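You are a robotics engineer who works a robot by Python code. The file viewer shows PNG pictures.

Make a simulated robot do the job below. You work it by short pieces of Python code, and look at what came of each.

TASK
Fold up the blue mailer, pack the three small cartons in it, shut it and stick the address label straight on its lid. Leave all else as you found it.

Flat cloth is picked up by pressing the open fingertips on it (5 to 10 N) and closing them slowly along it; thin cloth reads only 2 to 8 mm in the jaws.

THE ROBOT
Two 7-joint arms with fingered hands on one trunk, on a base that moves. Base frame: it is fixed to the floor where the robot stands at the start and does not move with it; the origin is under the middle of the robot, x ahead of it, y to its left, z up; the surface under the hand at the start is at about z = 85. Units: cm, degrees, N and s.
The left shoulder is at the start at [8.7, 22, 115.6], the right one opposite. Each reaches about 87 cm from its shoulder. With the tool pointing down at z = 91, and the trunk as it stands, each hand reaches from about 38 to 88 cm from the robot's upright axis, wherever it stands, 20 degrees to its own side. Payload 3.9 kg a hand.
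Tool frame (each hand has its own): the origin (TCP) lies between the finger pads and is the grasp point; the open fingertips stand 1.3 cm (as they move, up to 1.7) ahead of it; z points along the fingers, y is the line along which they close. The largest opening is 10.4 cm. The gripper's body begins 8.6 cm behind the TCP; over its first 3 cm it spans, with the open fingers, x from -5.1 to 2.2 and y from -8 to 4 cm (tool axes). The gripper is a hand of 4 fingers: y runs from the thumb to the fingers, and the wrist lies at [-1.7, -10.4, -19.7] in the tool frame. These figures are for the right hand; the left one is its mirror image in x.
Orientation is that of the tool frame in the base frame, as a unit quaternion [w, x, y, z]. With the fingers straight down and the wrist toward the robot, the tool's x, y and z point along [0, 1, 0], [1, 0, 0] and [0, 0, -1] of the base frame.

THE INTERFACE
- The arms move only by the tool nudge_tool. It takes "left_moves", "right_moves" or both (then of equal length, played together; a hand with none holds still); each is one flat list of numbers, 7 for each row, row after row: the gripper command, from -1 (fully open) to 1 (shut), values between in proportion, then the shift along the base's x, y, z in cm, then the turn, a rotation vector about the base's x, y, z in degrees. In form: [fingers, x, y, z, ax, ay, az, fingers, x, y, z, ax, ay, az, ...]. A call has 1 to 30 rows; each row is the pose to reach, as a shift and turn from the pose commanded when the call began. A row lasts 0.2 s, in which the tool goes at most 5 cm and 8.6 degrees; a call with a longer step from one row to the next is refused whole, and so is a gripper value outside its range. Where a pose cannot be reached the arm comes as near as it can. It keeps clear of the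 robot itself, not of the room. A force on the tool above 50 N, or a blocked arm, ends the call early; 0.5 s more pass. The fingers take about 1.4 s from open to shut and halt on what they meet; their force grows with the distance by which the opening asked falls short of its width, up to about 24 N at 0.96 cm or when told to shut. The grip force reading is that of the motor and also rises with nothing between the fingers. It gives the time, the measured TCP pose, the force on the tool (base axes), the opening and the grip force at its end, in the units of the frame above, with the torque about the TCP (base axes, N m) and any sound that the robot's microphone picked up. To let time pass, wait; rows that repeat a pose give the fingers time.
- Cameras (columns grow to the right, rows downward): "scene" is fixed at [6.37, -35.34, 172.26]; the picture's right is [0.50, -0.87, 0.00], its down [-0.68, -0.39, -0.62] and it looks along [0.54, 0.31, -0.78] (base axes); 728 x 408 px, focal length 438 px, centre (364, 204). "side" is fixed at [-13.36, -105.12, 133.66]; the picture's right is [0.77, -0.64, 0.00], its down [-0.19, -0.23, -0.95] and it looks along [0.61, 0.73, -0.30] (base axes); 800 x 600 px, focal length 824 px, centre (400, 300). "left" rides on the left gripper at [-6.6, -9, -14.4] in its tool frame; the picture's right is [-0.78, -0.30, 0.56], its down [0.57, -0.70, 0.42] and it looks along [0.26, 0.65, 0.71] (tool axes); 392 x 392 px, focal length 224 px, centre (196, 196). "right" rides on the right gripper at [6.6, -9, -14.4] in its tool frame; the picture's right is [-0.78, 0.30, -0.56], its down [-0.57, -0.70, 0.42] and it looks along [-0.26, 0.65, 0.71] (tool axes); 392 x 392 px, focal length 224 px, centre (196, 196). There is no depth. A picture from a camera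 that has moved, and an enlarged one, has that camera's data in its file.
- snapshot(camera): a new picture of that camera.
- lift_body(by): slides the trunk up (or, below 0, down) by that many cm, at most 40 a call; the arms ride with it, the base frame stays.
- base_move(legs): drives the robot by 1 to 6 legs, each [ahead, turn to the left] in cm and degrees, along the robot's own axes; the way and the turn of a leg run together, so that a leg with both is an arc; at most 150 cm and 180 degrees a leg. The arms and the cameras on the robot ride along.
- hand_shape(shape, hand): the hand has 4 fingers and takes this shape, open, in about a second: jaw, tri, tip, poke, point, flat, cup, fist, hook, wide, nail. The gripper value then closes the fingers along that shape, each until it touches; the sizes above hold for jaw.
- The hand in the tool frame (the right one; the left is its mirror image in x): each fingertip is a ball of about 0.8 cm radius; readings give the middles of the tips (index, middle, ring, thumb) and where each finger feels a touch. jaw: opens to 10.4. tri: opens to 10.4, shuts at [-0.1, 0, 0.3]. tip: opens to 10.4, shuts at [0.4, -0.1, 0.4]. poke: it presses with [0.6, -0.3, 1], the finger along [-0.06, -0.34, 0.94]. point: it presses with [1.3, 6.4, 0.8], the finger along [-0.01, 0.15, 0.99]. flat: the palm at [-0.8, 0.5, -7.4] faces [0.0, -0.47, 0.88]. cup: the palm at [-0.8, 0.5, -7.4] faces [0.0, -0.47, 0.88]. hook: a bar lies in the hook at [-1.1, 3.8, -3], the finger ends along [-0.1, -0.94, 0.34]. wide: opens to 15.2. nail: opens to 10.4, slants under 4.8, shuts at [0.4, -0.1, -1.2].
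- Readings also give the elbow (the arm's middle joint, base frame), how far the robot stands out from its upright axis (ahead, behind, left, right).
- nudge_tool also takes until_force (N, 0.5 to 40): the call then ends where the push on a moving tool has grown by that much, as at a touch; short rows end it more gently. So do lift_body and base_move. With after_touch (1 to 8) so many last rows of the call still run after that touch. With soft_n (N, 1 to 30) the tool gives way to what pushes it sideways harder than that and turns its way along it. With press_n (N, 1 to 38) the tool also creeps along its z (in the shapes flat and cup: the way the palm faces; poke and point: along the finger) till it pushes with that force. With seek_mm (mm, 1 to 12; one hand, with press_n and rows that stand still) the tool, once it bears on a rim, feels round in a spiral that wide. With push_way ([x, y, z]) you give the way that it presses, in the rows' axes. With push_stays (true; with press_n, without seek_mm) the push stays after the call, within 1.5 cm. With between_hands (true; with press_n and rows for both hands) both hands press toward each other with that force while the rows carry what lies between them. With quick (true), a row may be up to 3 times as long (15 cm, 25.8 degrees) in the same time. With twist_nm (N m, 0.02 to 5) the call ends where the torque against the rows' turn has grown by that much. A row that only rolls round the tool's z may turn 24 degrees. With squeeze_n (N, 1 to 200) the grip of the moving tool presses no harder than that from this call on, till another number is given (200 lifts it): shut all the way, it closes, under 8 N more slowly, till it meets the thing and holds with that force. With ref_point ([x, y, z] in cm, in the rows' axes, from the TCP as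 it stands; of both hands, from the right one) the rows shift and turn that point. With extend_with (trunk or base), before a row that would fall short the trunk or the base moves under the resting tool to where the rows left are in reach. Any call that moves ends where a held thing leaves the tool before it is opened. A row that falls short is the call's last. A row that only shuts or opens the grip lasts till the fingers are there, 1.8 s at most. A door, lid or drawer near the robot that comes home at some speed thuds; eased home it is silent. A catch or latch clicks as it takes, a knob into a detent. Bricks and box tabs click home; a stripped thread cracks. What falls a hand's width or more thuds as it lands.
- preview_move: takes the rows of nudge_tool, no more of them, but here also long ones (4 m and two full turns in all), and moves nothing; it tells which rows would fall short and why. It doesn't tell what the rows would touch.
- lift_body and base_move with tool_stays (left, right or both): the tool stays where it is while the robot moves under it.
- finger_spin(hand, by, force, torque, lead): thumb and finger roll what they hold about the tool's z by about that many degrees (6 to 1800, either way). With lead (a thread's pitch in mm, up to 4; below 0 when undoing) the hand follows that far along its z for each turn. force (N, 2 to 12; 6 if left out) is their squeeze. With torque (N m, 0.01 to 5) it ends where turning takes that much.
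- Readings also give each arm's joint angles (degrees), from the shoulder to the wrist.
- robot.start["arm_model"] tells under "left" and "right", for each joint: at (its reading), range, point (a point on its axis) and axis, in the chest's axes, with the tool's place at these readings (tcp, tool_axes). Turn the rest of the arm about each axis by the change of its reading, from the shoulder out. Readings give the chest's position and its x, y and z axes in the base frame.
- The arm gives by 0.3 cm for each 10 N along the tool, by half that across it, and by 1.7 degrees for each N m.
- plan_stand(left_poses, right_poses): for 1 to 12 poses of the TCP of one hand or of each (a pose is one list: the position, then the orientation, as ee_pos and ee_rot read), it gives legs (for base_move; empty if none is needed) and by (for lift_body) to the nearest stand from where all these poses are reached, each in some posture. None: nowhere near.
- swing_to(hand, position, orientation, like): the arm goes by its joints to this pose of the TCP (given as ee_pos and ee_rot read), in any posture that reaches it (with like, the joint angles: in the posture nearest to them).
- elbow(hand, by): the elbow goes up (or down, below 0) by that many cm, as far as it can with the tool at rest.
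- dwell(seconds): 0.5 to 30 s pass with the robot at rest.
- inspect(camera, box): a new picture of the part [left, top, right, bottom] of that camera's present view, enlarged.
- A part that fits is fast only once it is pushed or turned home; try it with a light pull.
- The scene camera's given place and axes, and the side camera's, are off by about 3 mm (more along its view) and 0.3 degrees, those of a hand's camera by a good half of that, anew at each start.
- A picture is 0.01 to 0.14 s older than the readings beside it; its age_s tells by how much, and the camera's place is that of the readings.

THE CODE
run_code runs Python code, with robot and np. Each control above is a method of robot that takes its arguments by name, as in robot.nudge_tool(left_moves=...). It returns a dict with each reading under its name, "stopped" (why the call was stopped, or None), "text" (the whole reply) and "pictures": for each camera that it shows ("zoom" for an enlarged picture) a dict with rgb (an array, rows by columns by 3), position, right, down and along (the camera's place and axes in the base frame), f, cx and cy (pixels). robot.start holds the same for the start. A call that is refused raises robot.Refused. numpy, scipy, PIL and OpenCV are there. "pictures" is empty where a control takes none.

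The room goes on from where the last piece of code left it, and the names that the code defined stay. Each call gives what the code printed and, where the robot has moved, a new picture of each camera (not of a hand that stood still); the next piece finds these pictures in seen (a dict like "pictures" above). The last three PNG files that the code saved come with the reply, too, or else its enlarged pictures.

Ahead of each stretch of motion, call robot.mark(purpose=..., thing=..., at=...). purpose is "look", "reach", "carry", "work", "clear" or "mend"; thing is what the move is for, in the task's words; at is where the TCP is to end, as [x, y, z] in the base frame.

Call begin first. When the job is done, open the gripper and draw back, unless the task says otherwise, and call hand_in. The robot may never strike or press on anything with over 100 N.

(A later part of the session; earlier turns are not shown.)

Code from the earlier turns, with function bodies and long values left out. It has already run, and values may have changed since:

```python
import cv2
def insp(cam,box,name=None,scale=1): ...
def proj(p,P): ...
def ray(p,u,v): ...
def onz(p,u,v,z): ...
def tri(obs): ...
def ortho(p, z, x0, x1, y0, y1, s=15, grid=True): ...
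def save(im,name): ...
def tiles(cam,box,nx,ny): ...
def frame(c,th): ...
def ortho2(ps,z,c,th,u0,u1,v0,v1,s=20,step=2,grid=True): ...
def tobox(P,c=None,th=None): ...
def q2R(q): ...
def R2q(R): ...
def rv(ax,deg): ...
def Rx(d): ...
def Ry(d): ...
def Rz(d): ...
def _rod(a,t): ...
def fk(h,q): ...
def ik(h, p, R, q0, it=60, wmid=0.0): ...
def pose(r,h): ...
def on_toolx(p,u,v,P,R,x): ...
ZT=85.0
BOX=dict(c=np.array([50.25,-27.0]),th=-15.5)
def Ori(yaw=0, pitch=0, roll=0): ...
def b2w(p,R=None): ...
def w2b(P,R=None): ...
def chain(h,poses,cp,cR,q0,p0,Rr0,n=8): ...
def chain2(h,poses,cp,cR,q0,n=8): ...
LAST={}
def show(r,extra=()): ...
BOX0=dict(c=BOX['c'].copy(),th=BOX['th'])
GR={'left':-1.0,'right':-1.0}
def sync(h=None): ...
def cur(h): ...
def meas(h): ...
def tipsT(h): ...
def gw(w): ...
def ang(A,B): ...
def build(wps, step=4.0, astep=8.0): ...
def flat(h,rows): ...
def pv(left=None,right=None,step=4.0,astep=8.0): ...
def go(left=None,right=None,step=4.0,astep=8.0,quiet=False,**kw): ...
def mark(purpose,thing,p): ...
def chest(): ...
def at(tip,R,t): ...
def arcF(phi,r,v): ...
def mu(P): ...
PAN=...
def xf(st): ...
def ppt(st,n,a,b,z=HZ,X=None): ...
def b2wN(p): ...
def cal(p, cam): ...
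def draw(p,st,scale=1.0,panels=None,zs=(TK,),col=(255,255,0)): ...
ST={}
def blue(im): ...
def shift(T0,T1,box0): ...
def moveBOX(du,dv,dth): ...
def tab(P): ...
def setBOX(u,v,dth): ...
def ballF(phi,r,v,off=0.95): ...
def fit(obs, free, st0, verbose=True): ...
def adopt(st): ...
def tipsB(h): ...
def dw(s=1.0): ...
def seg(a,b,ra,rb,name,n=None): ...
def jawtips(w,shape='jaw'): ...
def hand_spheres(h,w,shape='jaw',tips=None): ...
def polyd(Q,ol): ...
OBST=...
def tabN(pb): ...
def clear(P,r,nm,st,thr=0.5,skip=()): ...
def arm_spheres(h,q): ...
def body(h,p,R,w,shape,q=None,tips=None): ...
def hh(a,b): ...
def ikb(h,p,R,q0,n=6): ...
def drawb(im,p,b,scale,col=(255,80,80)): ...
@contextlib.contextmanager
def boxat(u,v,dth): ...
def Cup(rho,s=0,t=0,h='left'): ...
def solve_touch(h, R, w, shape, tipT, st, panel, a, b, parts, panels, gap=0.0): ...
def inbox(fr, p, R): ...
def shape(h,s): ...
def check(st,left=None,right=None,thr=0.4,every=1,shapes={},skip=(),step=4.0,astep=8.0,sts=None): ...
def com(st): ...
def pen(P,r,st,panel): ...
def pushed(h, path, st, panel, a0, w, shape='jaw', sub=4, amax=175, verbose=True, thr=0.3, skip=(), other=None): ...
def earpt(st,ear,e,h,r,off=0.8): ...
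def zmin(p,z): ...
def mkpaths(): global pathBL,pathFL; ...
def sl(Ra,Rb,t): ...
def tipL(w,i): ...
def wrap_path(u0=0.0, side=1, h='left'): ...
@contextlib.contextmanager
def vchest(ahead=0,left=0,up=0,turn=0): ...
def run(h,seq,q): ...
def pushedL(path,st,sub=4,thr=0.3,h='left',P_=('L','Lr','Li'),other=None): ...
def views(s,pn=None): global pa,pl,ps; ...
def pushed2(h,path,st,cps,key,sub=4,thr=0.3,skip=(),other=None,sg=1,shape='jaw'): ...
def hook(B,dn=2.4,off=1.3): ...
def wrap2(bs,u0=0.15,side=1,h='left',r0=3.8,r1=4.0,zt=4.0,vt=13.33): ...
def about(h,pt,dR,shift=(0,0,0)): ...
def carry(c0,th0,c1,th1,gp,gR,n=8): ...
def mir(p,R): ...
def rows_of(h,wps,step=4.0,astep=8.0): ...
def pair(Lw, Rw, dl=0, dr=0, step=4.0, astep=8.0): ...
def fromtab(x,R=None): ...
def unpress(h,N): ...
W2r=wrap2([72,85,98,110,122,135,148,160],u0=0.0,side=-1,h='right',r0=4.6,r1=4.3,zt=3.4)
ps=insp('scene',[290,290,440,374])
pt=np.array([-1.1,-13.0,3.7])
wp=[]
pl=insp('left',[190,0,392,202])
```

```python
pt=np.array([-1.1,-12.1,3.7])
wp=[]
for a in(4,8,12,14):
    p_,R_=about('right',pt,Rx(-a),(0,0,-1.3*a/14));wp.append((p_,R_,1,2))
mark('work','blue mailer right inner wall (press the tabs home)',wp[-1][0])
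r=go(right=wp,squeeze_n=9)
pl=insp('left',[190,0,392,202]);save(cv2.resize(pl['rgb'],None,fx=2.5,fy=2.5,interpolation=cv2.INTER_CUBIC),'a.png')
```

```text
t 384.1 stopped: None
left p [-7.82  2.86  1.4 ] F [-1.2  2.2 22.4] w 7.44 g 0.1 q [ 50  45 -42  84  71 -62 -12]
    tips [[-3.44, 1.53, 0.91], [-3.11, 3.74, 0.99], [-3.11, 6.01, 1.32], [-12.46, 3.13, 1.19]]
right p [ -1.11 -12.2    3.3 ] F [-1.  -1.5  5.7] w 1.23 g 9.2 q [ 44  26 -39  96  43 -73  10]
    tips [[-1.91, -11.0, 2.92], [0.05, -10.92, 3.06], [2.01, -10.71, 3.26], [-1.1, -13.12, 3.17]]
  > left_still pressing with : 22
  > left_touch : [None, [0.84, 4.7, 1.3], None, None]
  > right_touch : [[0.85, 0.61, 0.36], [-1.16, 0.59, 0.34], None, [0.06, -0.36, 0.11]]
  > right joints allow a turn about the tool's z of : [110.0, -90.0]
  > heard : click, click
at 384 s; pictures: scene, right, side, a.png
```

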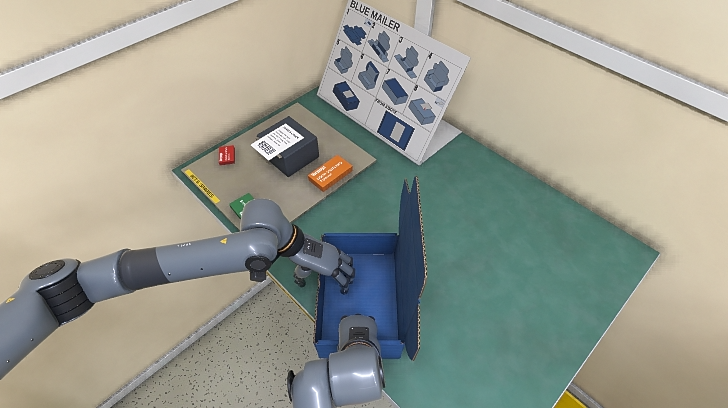

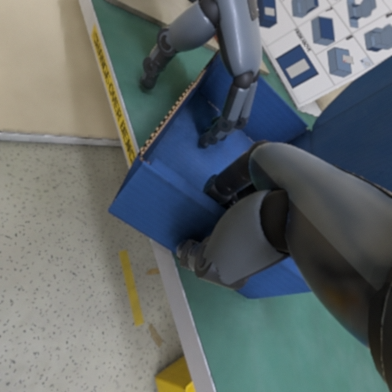

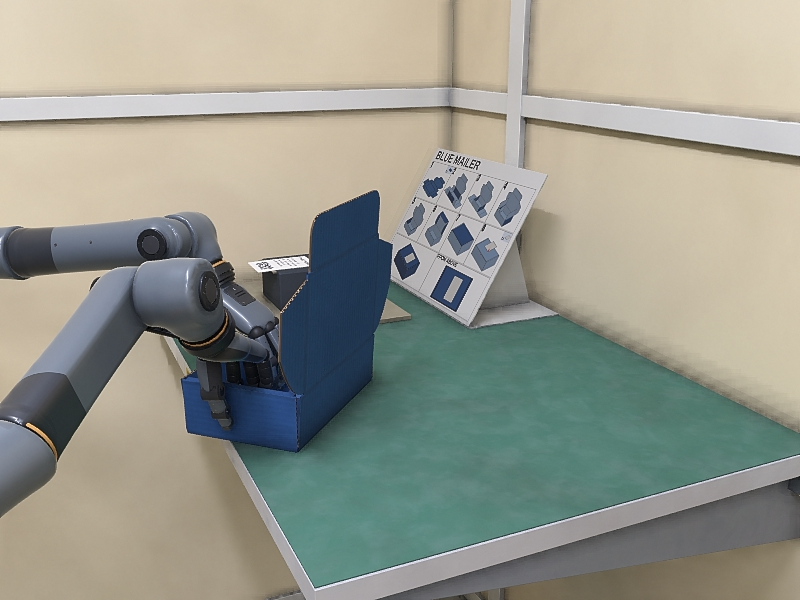

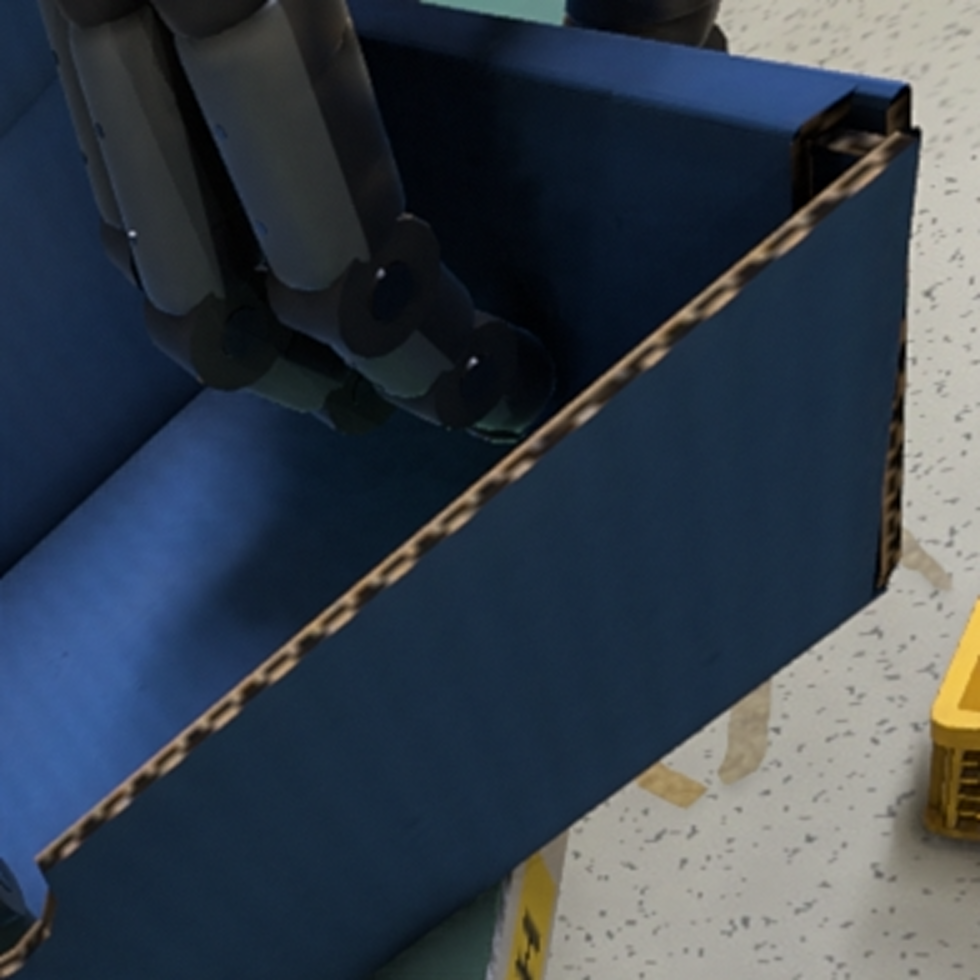

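```python
print(ST)
print(BOX, BOX0)
for h in ('left','right'):
    print(h, cur(h), meas(h), GR[h])
print(PAN)
p=robot.snapshot(camera='scene'); q=robot.snapshot(camera='side')
save(p['pictures']['scene'],'sc.png',2) if False else None
from PIL import Image
Image.fromarray(p['pictures']['scene']['rgb']).resize((1456,816),Image.LANCZOS).save('sc.png')
Image.fromarray(q['pictures']['side']['rgb']).resize((1200,900),Image.LANCZOS).save('sd.png')
```

```text
{'F': np.float64(85.49448002924862), 'FL': 90, 'FR': 85, 'B': np.float64(84.73927536747196), 'lid': np.float64(0.47316405378645626), 'DL': 0, 'BL': 90, 'L': 89.5, 'Lr': 88, 'Li': 91, 'BR': 82}
{'c': array([ 42.53865077, -13.55733425]), 'th': np.float64(-60.35832701985568)} {'c': array([ 50.42126841, -26.94372271]), 'th': -15.5}
left (array([-7.80790699,  2.81166056,  0.18      ]), array([[ 0.06120565,  0.99675728, -0.05223784],
       [ 0.99812518, -0.06112177,  0.00320326],
       [-0.        , -0.05233596, -0.99862953]])) (array([-7.81513009,  2.86090109,  1.4       ]), array([[ 0.05507488,  0.99838089, -0.01422491],
       [ 0.99845359, -0.05495981,  0.00835709],
       [ 0.00756176, -0.01466317, -0.9998639 ]])) -0.46153846153846145
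right (array([ -1.1       , -12.2017413 ,   2.81688819]), array([[-1.        ,  0.        ,  0.        ],
       [ 0.        ,  0.9998477 , -0.01745241],
       [-0.        , -0.01745241, -0.9998477 ]])) (array([ -1.10500085, -12.19849683,   3.3       ]), array([[-0.9999174 ,  0.00990376,  0.00819161],
       [ 0.00988596,  0.99994869, -0.00221093],
       [-0.00821309, -0.00212976, -0.999964  ]])) 1.0
{'base': (None, [(-7.95, -12.35), (7.95, -12.35), (7.95, 12.35), (-7.95, 12.35)], None, None), 'F': ('base', [(-7.95, -12.08), (-7.95, 12.08), (-15.3, 12.08), (np.float64(-15.3), np.float64(1.1)), (np.float64(-14.75), np.float64(0.9526279441628827)), (np.float64(-14.347372055837118), np.float64(0.5500000000000002)), (np.float64(-14.200000000000001), np.float64(6.735557395310444e-17)), (np.float64(-14.347372055837118), np.float64(-0.5499999999999998)), (np.float64(-14.75), np.float64(-0.9526279441628824)), (np.float64(-15.3), np.float64(-1.1)), (-15.3, -12.08)], (-7.95, 0), (0, 1, 0)), 'B': ('base', [(7.95, -12.08), (7.95, 12.08), (15.35, 12.08), (15.35, -12.08)], (7.95, 0), (0, -1, 0)), 'FL': ('F', [(-8.3, 12.08), (-15.1, 12.08), (-14.75, 17.0), (-13.5, 19.6), (-8.7, 19.6), (-8.3, 19.2)], (0, 12.08), (1, 0, 0)), 'FR': ('F', [(-8.3, -12.08), (-15.1, -12.08), (-14.75, -17.0), (-13.5, -19.6), (-8.7, -19.6), (-8.3, -19.2)], (0, -12.08), (-1, 0, 0)), 'BL': ('B', [(8.3, 12.08), (15.1, 12.08), (14.75, 17.0), (13.5, 19.6), (8.7, 19.6), (8.3, 19.2)], (0, 12.08), (1, 0, 0)), 'BR': ('B', [(8.3, -12.08), (15.1, -12.08), (14.75, -17.0), (13.5, -19.6), (8.7, -19.6), (8.3, -19.2)], (0, -12.08), (-1, 0, 0)), 'lid': ('B', [(15.35, -11.3), (15.35, 11.3), (30.85, 11.3), (30.85, -11.3)], (15.35, 0), (0, -1, 0)), 'DL': ('lid', [(15.6, 11.3), (30.15, 11.3), (27.95, 17.7), (22.15, 17.7), (20.2,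 16.6), (18.6, 15.5), (17.25, 14.4), (16.3, 13.4), (15.75, 12.3)], (0, 11.3), (1, 0, 0)), 'DR': ('lid', [(15.6, -11.3), (30.15, -11.3), (27.95, -17.7), (22.15, -17.7), (20.2, -16.6), (18.6, -15.5), (17.25, -14.4), (16.3, -13.4), (15.75, -12.3)], (0, -11.3), (-1, 0, 0)), 'T': ('lid', [(30.85, -10.85), (30.85, 10.85), (35.5, 10.85), (36.95, 10.25), (37.55, 8.8), (37.55, -8.8), (36.95, -10.25), (35.5, -10.85)], (30.85, 0), (0, -1, 0)), 'L': ('base', [(-7.95, 12.35), (7.95, 12.35), (8.1, 13.0), (8.1, 19.75), (-8.1, 19.75), (-8.1, 13.0)], (0, 12.35), (1, 0, 0)), 'Lr': ('L', [(-7.7, 19.75), (7.7, 19.75), (7.7, 20.42), (-7.7, 20.42)], (0, 19.75), (1, 0, 0)), 'Li': ('Lr', [(-7.7, 20.42), (7.7, 20.42), (7.4, 27.55), (5.7, 27.55), (5.5, 27.85), (2.9, 27.85), (2.7, 27.55), (-2.7, 27.55), (-2.9, 27.85), (-5.5, 27.85), (-5.7, 27.55), (-7.4, 27.55)], (0, 20.42), (1, 0, 0)), 'R': ('base', [(-7.95, -12.35), (7.95, -12.35), (8.1, -13.0), (8.1, -19.75), (-8.1, -19.75), (-8.1, -13.0)], (0, -12.35), (-1, 0, 0)), 'Rr': ('R', [(-7.7, -19.75), (7.7, -19.75), (7.7, -20.42), (-7.7, -20.42)], (0, -19.75), (-1, 0, 0)), 'Ri': ('Rr', [(-7.7, -20.42), (7.7, -20.42), (7.4, -27.55), (5.7, -27.55), (5.5, -27.85), (2.9, -27.85), (2.7, -27.55), (-2.7, -27.55), (-2.9, -27.85), (-5.5, -27.85), (-5.7, -27.55), (-7.4, -27.55)], (0, -20.42), (-1, 0, 0))}
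at 384 s; pictures: sc.png, sd.png
```

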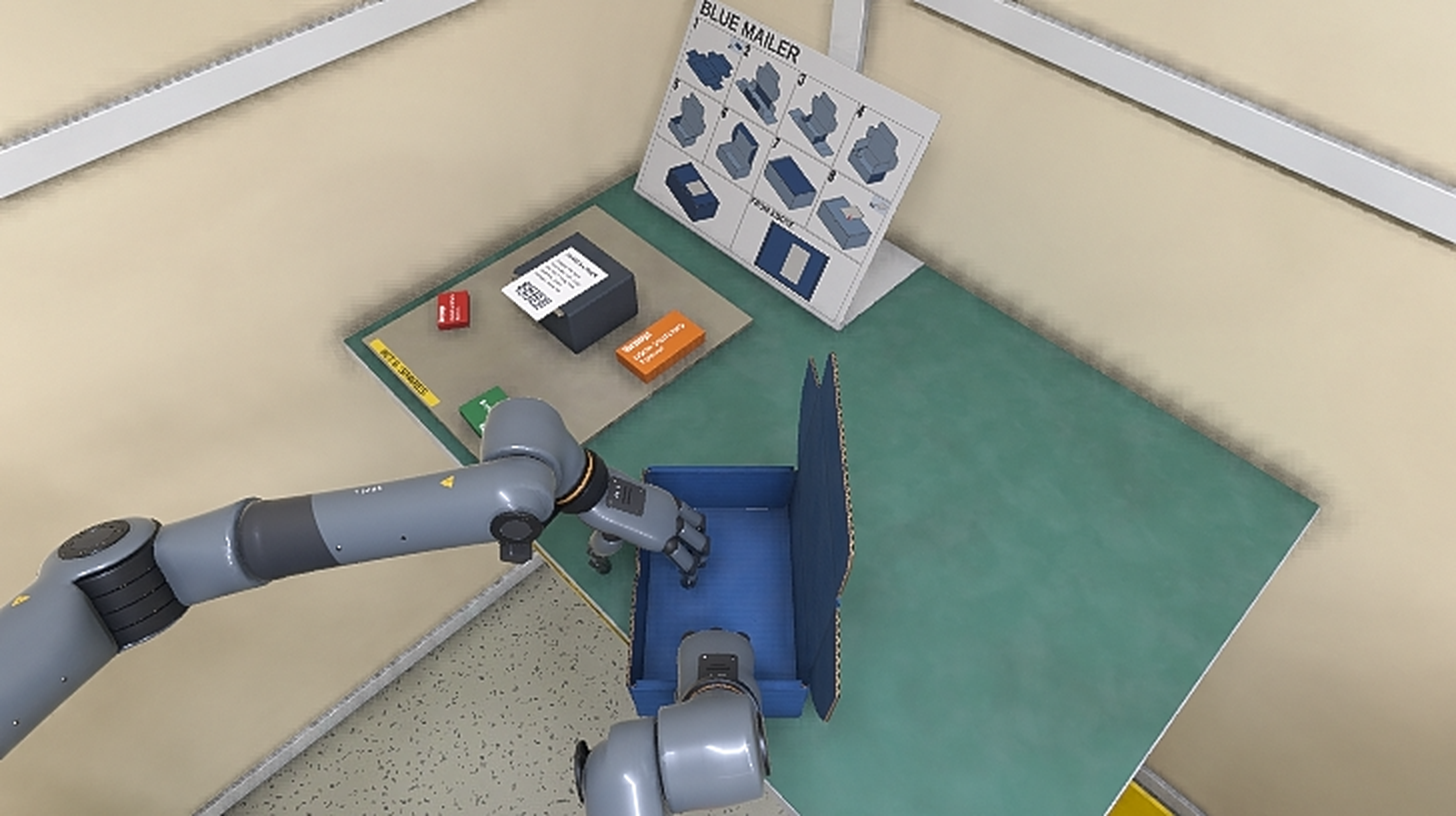

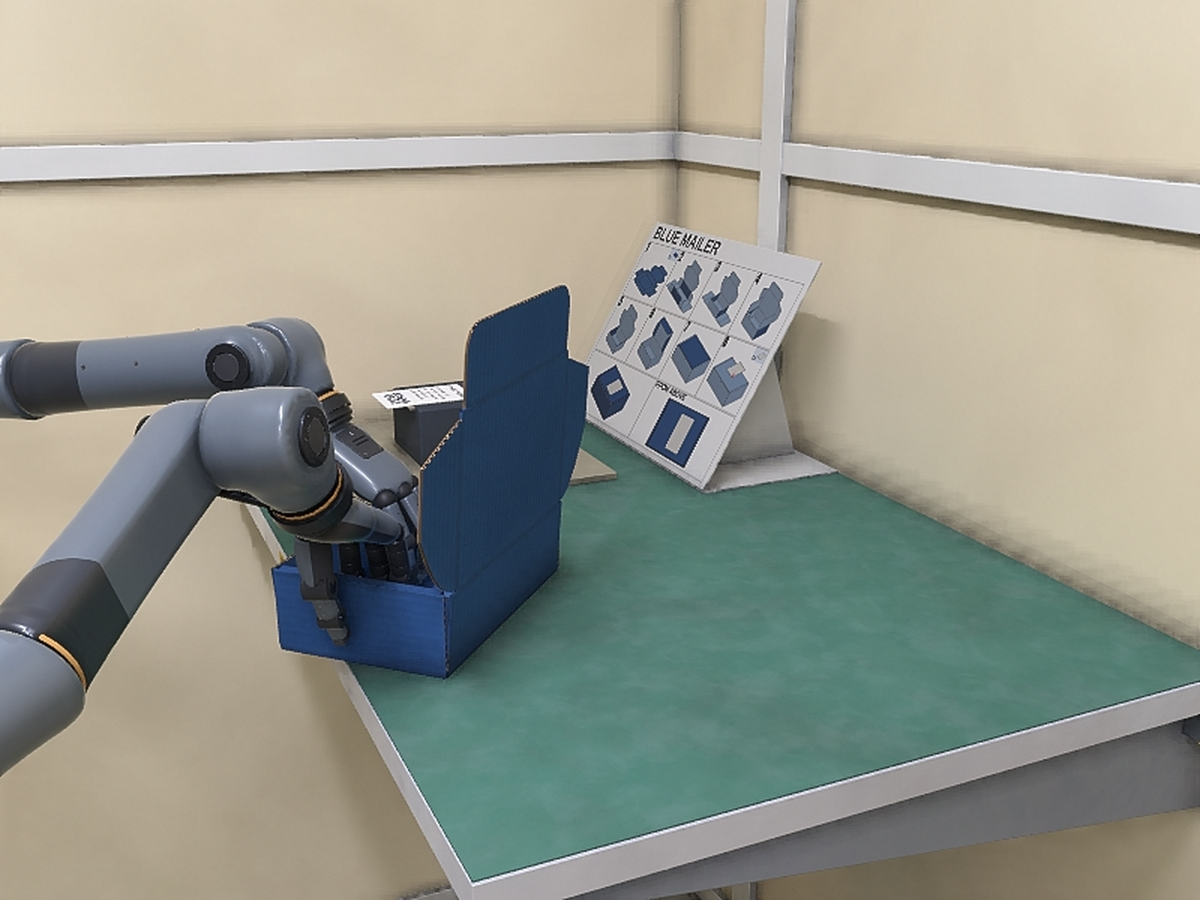

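```python
import inspect as _ins
a=robot.inspect(camera='side', box=[385,140,560,335])
Image.fromarray(a['pictures']['zoom']['rgb']).resize((int(a['pictures']['zoom']['rgb'].shape[1]*1.7),int(a['pictures']['zoom']['rgb'].shape[0]*1.7)),Image.LANCZOS).save('a.png')
b=robot.inspect(camera='scene', box=[310,0,480,170])
Image.fromarray(b['pictures']['zoom']['rgb']).resize((int(b['pictures']['zoom']['rgb'].shape[1]*2.5),int(b['pictures']['zoom']['rgb'].shape[0]*2.5)),Image.LANCZOS).save('b.png')
```

```text
at 384 s; pictures: a.png, b.png
```

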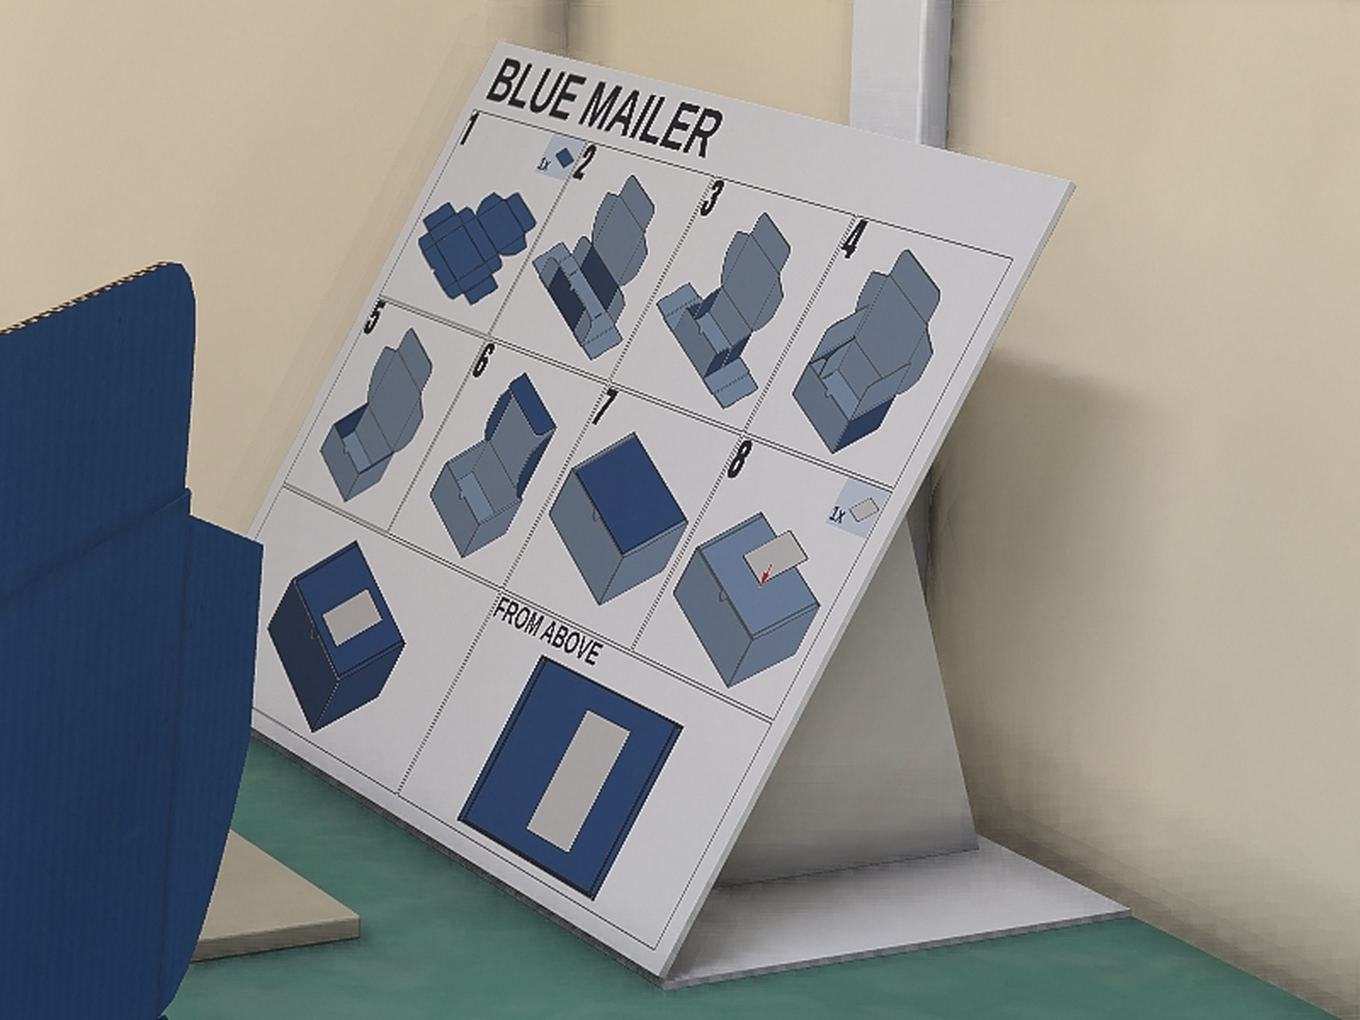

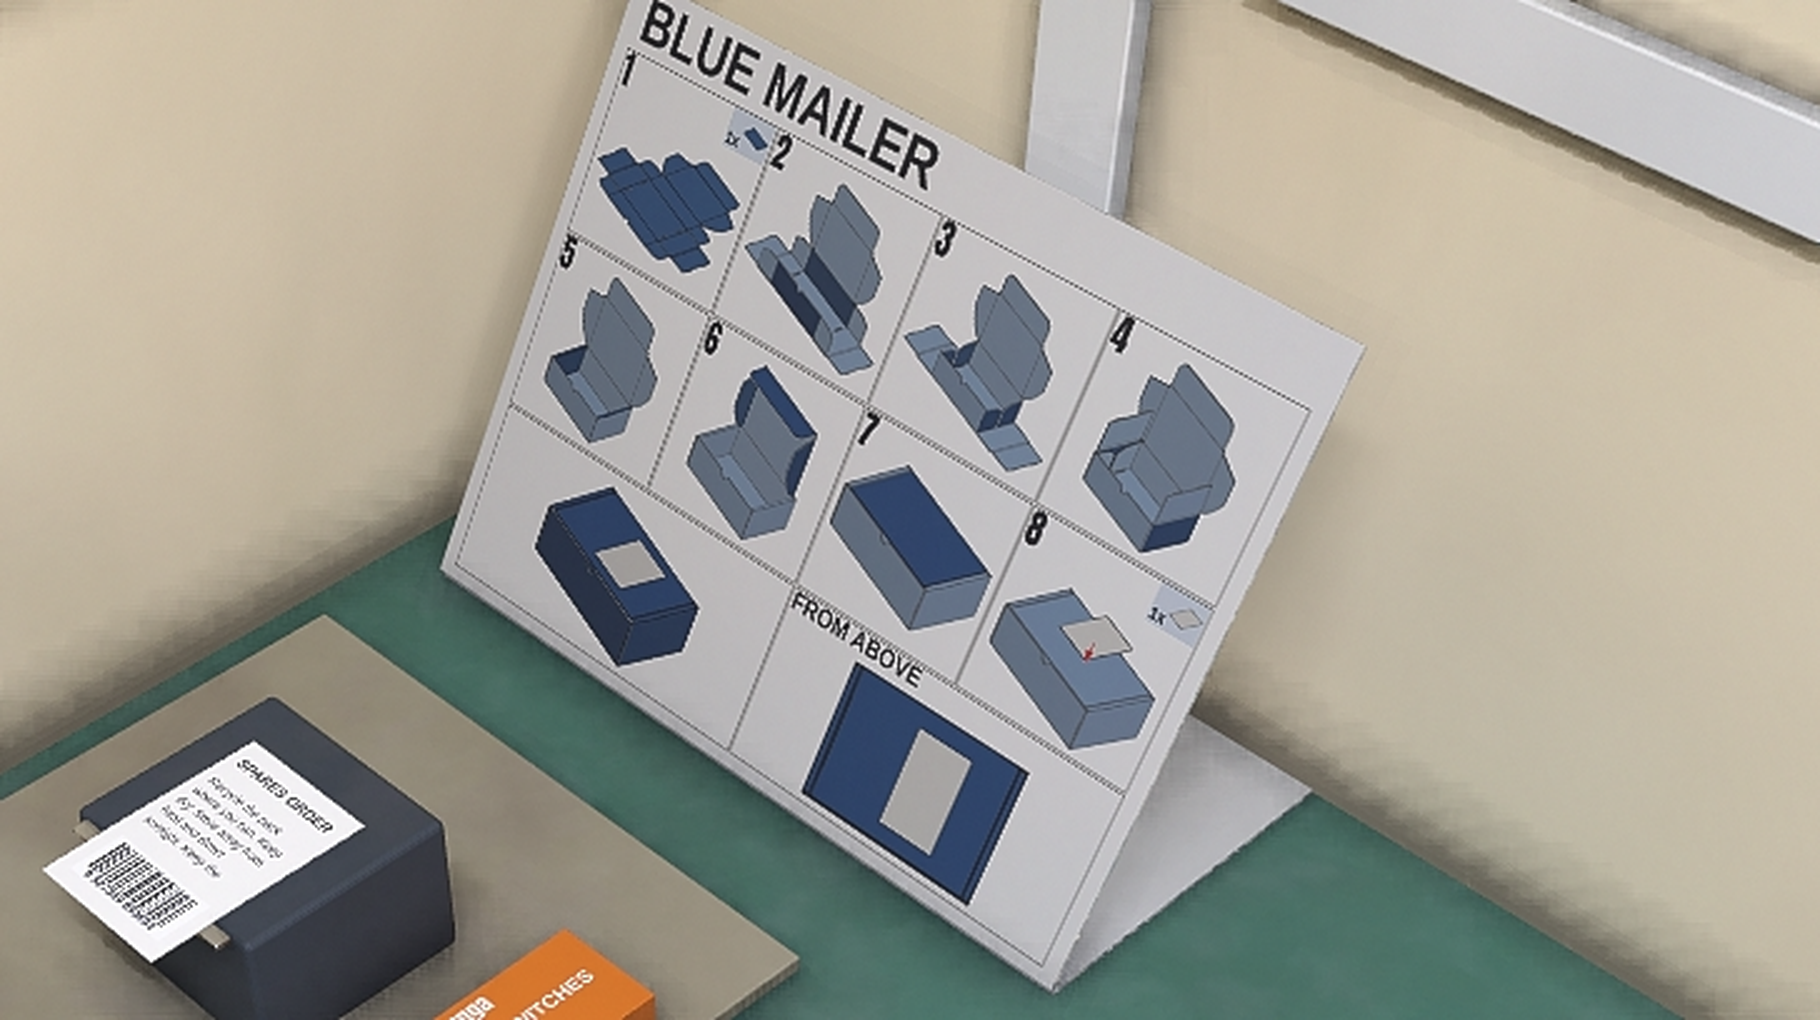

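```python
print(OBST)
zr=insp('scene',[200,125,265,185],'a.png',2.5)
zo=insp('scene',[245,105,365,200],'b.png',2.5)
zs=insp('scene',[365,100,425,160],'c.png',2.5)
print(zr['rgb'].shape,zo['rgb'].shape,zs['rgb'].shape)
```

```text
{'tray': ([-20.2, 37.3, 0], [21, 73, 0.85]), 'green': ([-17.6, 41.7, 0], [-11.2, 51.3, 2.3]), 'orange': ([2.7, 38.7, 0], [13.4, 44.6, 2.8]), 'disp': ([-4, 48.5, 0], [10.4, 60.3, 9.2]), 'red': ([-9, 63, 0], [-3.5, 71.5, 1.8]), 'table': ([-21.05, -29.6, -3], [47, 74, 0]), 'sheet': ([27, 26.5, 0], [46, 72, 27]), 'wallL': ([-150, 75, -90], [60, 90, 200]), 'wallB': ([47.5, -100, -90], [60, 90, 200])}
(408, 728, 3) (408, 728, 3) (408, 728, 3)
at 384 s; pictures: a.png, b.png, c.png
```

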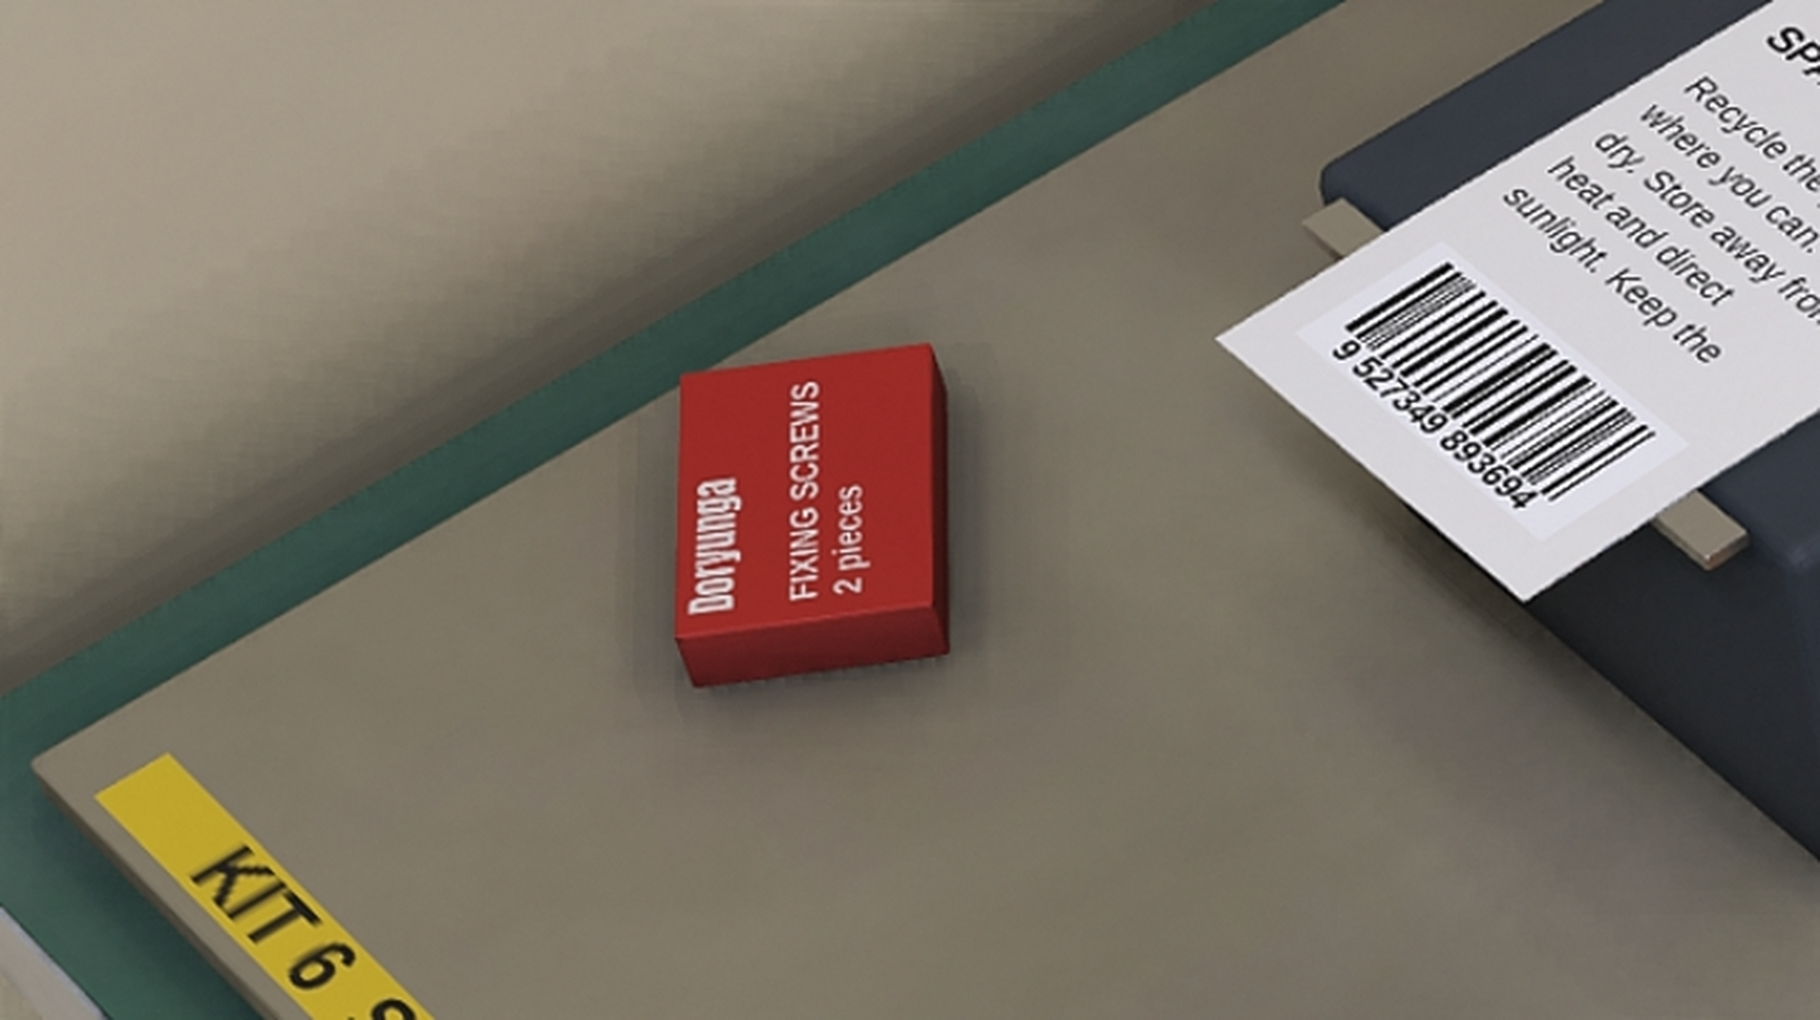

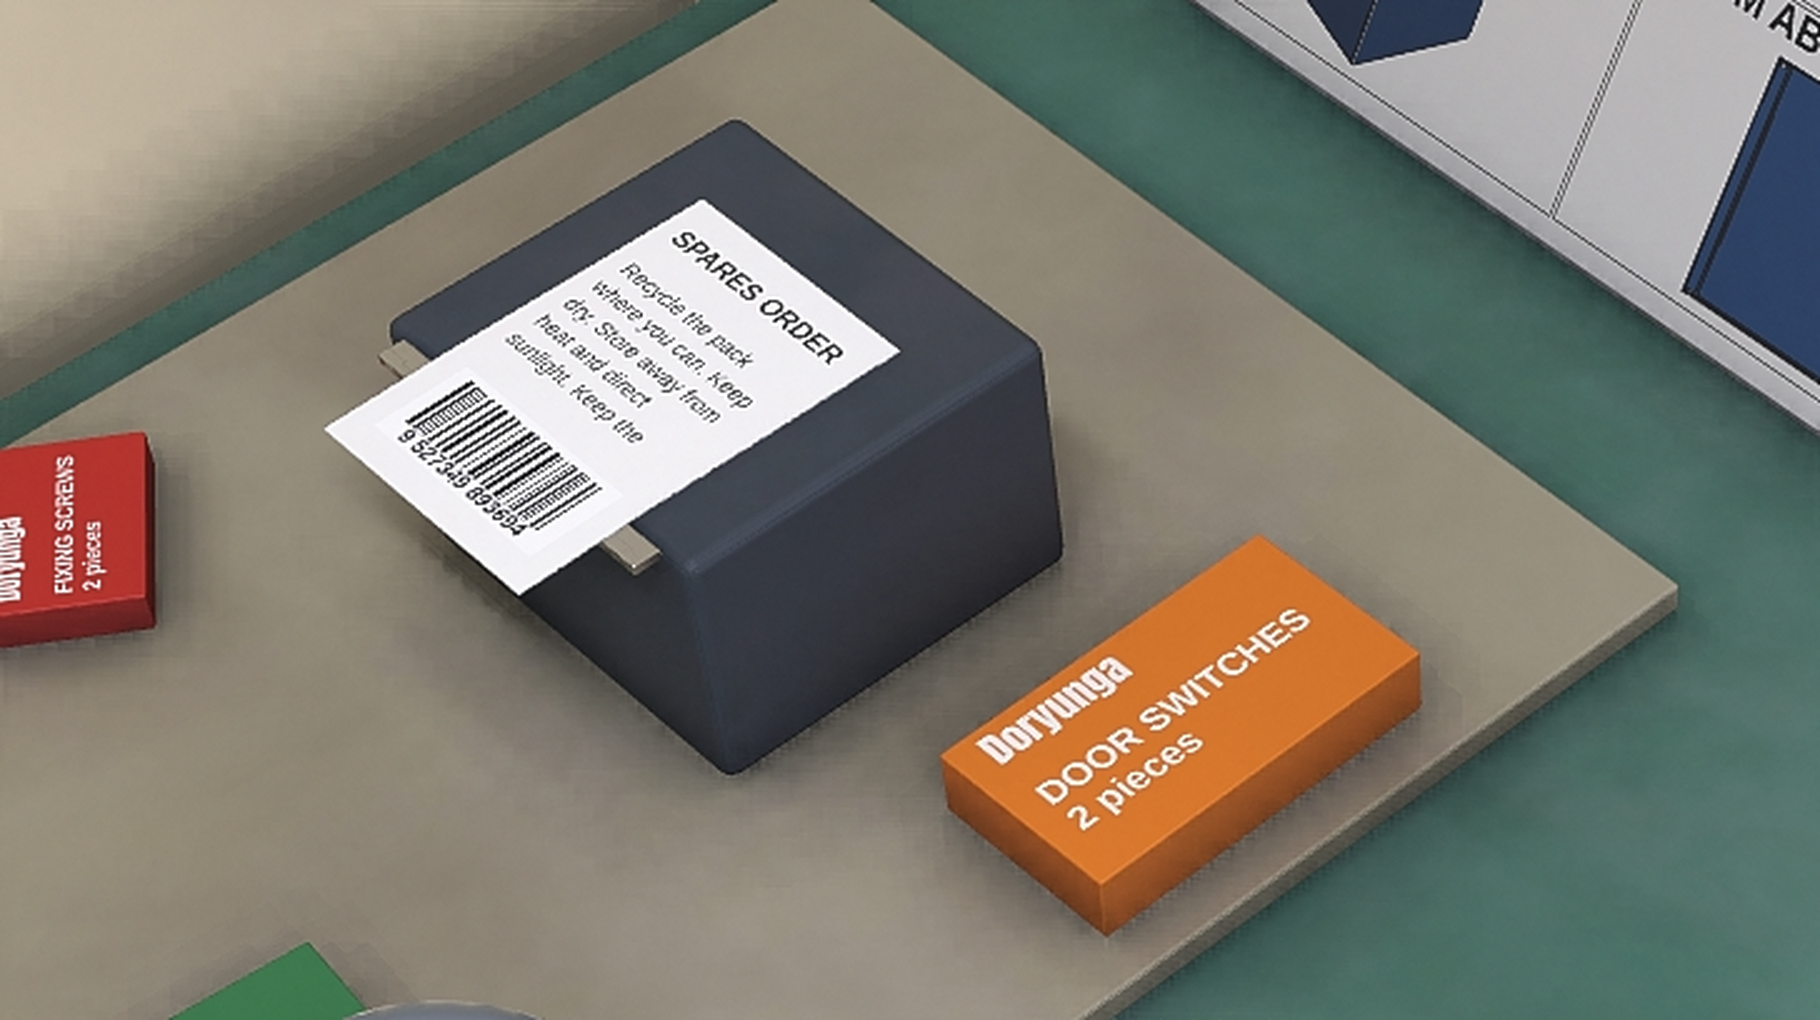

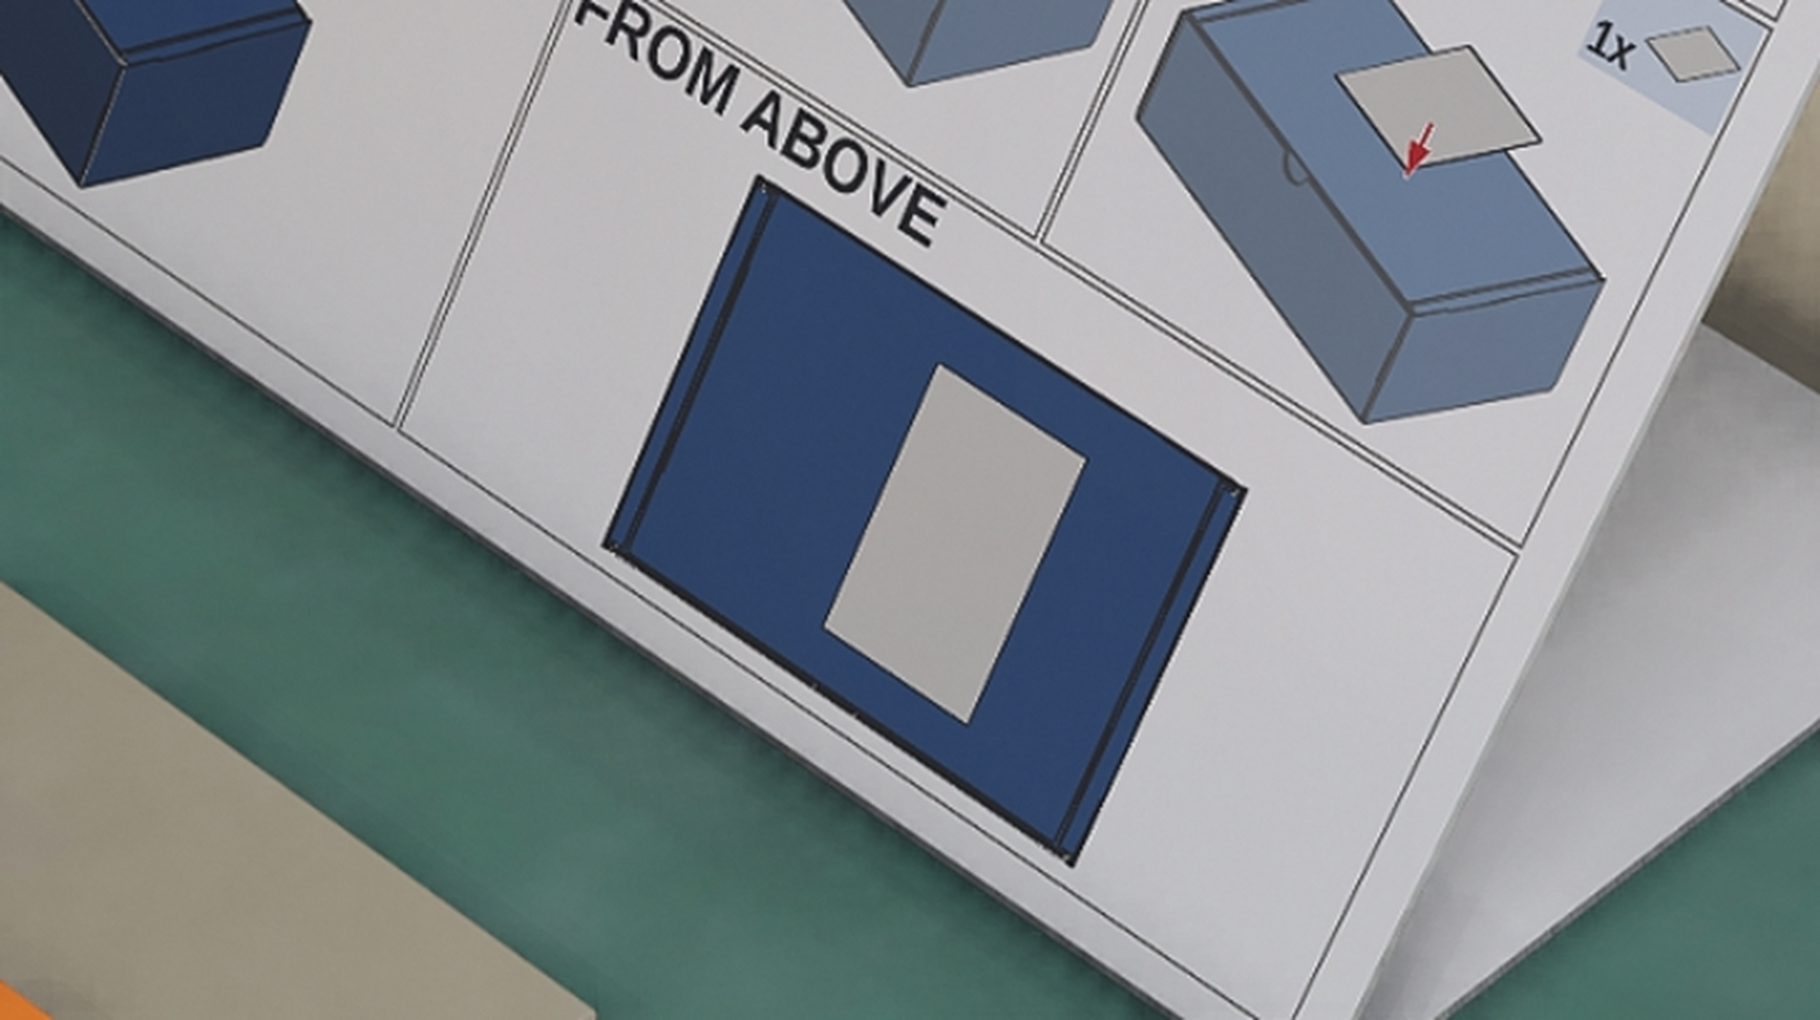

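```python
import cv2
from scipy.optimize import least_squares, minimize_scalar
src=np.float32([[759,175],[1247,490],[1074,866],[603,545]]);dst=np.float32([[8.1,12.5],[8.1,-12.5],[-8.1,-12.5],[-8.1,12.5]])
H=cv2.getPerspectiveTransform(src,dst)
lab=cv2.perspectiveTransform(np.float32([[[939,363],[1087,459],[968,724],[823,627]]]),H)[0]
print(lab.round(2),lab.mean(0))
print(cv2.perspectiveTransform(np.float32([[[816,686],[857,714]]]),H)[0])
def T_(p,c,r,z,s=2.5): return tab(onz(p,(c+0.5)/s-0.5,(r+0.5)/s-0.5,ZT+z))
def hgt(p,bot,top,zb,s=2.5):
    B=T_(p,*bot,zb,s);f=lambda z:np.linalg.norm(T_(p,*top,z,s)[:2]-B[:2]);m=minimize_scalar(f,bounds=(0,15),method='bounded');return B.round(2),round(m.x,2),round(m.fun,2)
print('tray',hgt(zo,(1677,606),(1677,586),0))
zb=0.8
print('red',hgt(zr,(695,687),(676,637),zb),hgt(zr,(948,653),(932,604),zb))
print('orange',hgt(zo,(1106,936),(1102,883),zb),hgt(zo,(1421,706),(1418,656),zb),hgt(zo,(948,808),(942,758),zb))
print('disp',hgt(zo,(730,776),(692,570),zb),hgt(zo,(1062,556),(1040,350),zb))
for z in (2.3,2.5):
    print([T_(zr,*c,z).round(2).tolist() for c in((676,637),(932,604),(930,344),(682,375))])
for z in (2.9,):
    print([T_(zo,*c,z).round(2).tolist() for c in((942,758),(1102,883),(1418,656),(1259,534))])
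for z in (8.6,9.0):
    print('label',[T_(zo,*c,z).round(2).tolist() for c in((324,429),(520,596),(901,351),(702,199))])
    print('disp top',[T_(zo,*c,z).round(2).tolist() for c in((389,328),(692,570),(1040,347),(737,118))],'lip',[T_(zo,*c,z).round(2).tolist() for c in((377,356),(636,569),(661,551))])
print({k:LAST[k] for k in('stands out','robot x, y, heading','trunk travel left (down, up)')})
```

```text
[[ 5.71  1.8 ]
 [ 5.72 -5.77]
 [-5.74 -5.78]
 [-5.78  1.82]] [-0.02136981 -1.9810443 ]
[[-7.957403   1.0494453]
 [-7.9597983 -1.1278071]]
tray (array([21.05, 37.56,  0.  ]), np.float64(0.73), np.float64(0.02))
red (array([-10.79,  65.7 ,   0.8 ]), np.float64(1.95), np.float64(0.0)) (array([-7.49, 63.5 ,  0.8 ]), np.float64(1.92), np.float64(0.01))
orange (array([ 2.94, 38.98,  0.8 ]), np.float64(2.75), np.float64(0.05)) (array([13.48, 39.1 ,  0.8 ]), np.float64(2.61), np.float64(0.04)) (array([ 2.88, 44.77,  0.8 ]), np.float64(2.62), np.float64(0.04))
disp (array([-0.28, 49.34,  0.8 ]), np.float64(8.0), np.float64(0.09)) (array([10.51, 49.33,  0.8 ]), np.float64(7.94), np.float64(0.04))
[[-10.91, 65.34, 2.3], [-7.63, 63.12, 2.3], [-4.32, 68.08, 2.3], [-7.6, 70.3, 2.3]]
[[-10.98, 65.14, 2.5], [-7.71, 62.93, 2.5], [-4.4, 67.87, 2.5], [-7.67, 70.08, 2.5]]
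[[2.76, 44.53, 2.9], [2.9, 38.84, 2.9], [13.27, 38.92, 2.9], [13.31, 44.76, 2.9]]
label [[-3.86, 58.65, 8.6], [-3.86, 50.91, 8.6], [7.69, 51.07, 8.6], [7.67, 58.79, 8.6]]
disp top [[-0.67, 60.43, 8.6], [-0.5, 48.78, 8.6], [10.19, 48.81, 8.6], [10.21, 60.6, 8.6]] lip [[-1.47, 59.83, 8.6], [-1.41, 49.72, 8.6], [-0.63, 49.77, 8.6]]
label [[-4.04, 58.25, 9.0], [-4.04, 50.55, 9.0], [7.45, 50.71, 9.0], [7.43, 58.39, 9.0]]
disp top [[-0.87, 60.03, 9.0], [-0.7, 48.43, 9.0], [9.93, 48.46, 9.0], [9.95, 60.19, 9.0]] lip [[-1.66, 59.42, 9.0], [-1.61, 49.36, 9.0], [-0.83, 49.42, 9.0]]
{'stands out': [75.5, 23.6, 45.8, 37.8], 'robot x, y, heading': [-28.22, -2.46, -15.3], 'trunk travel left (down, up)': [-60.1, 33.9]}
at 384 s; pictures: none, as the robot has not moved
```

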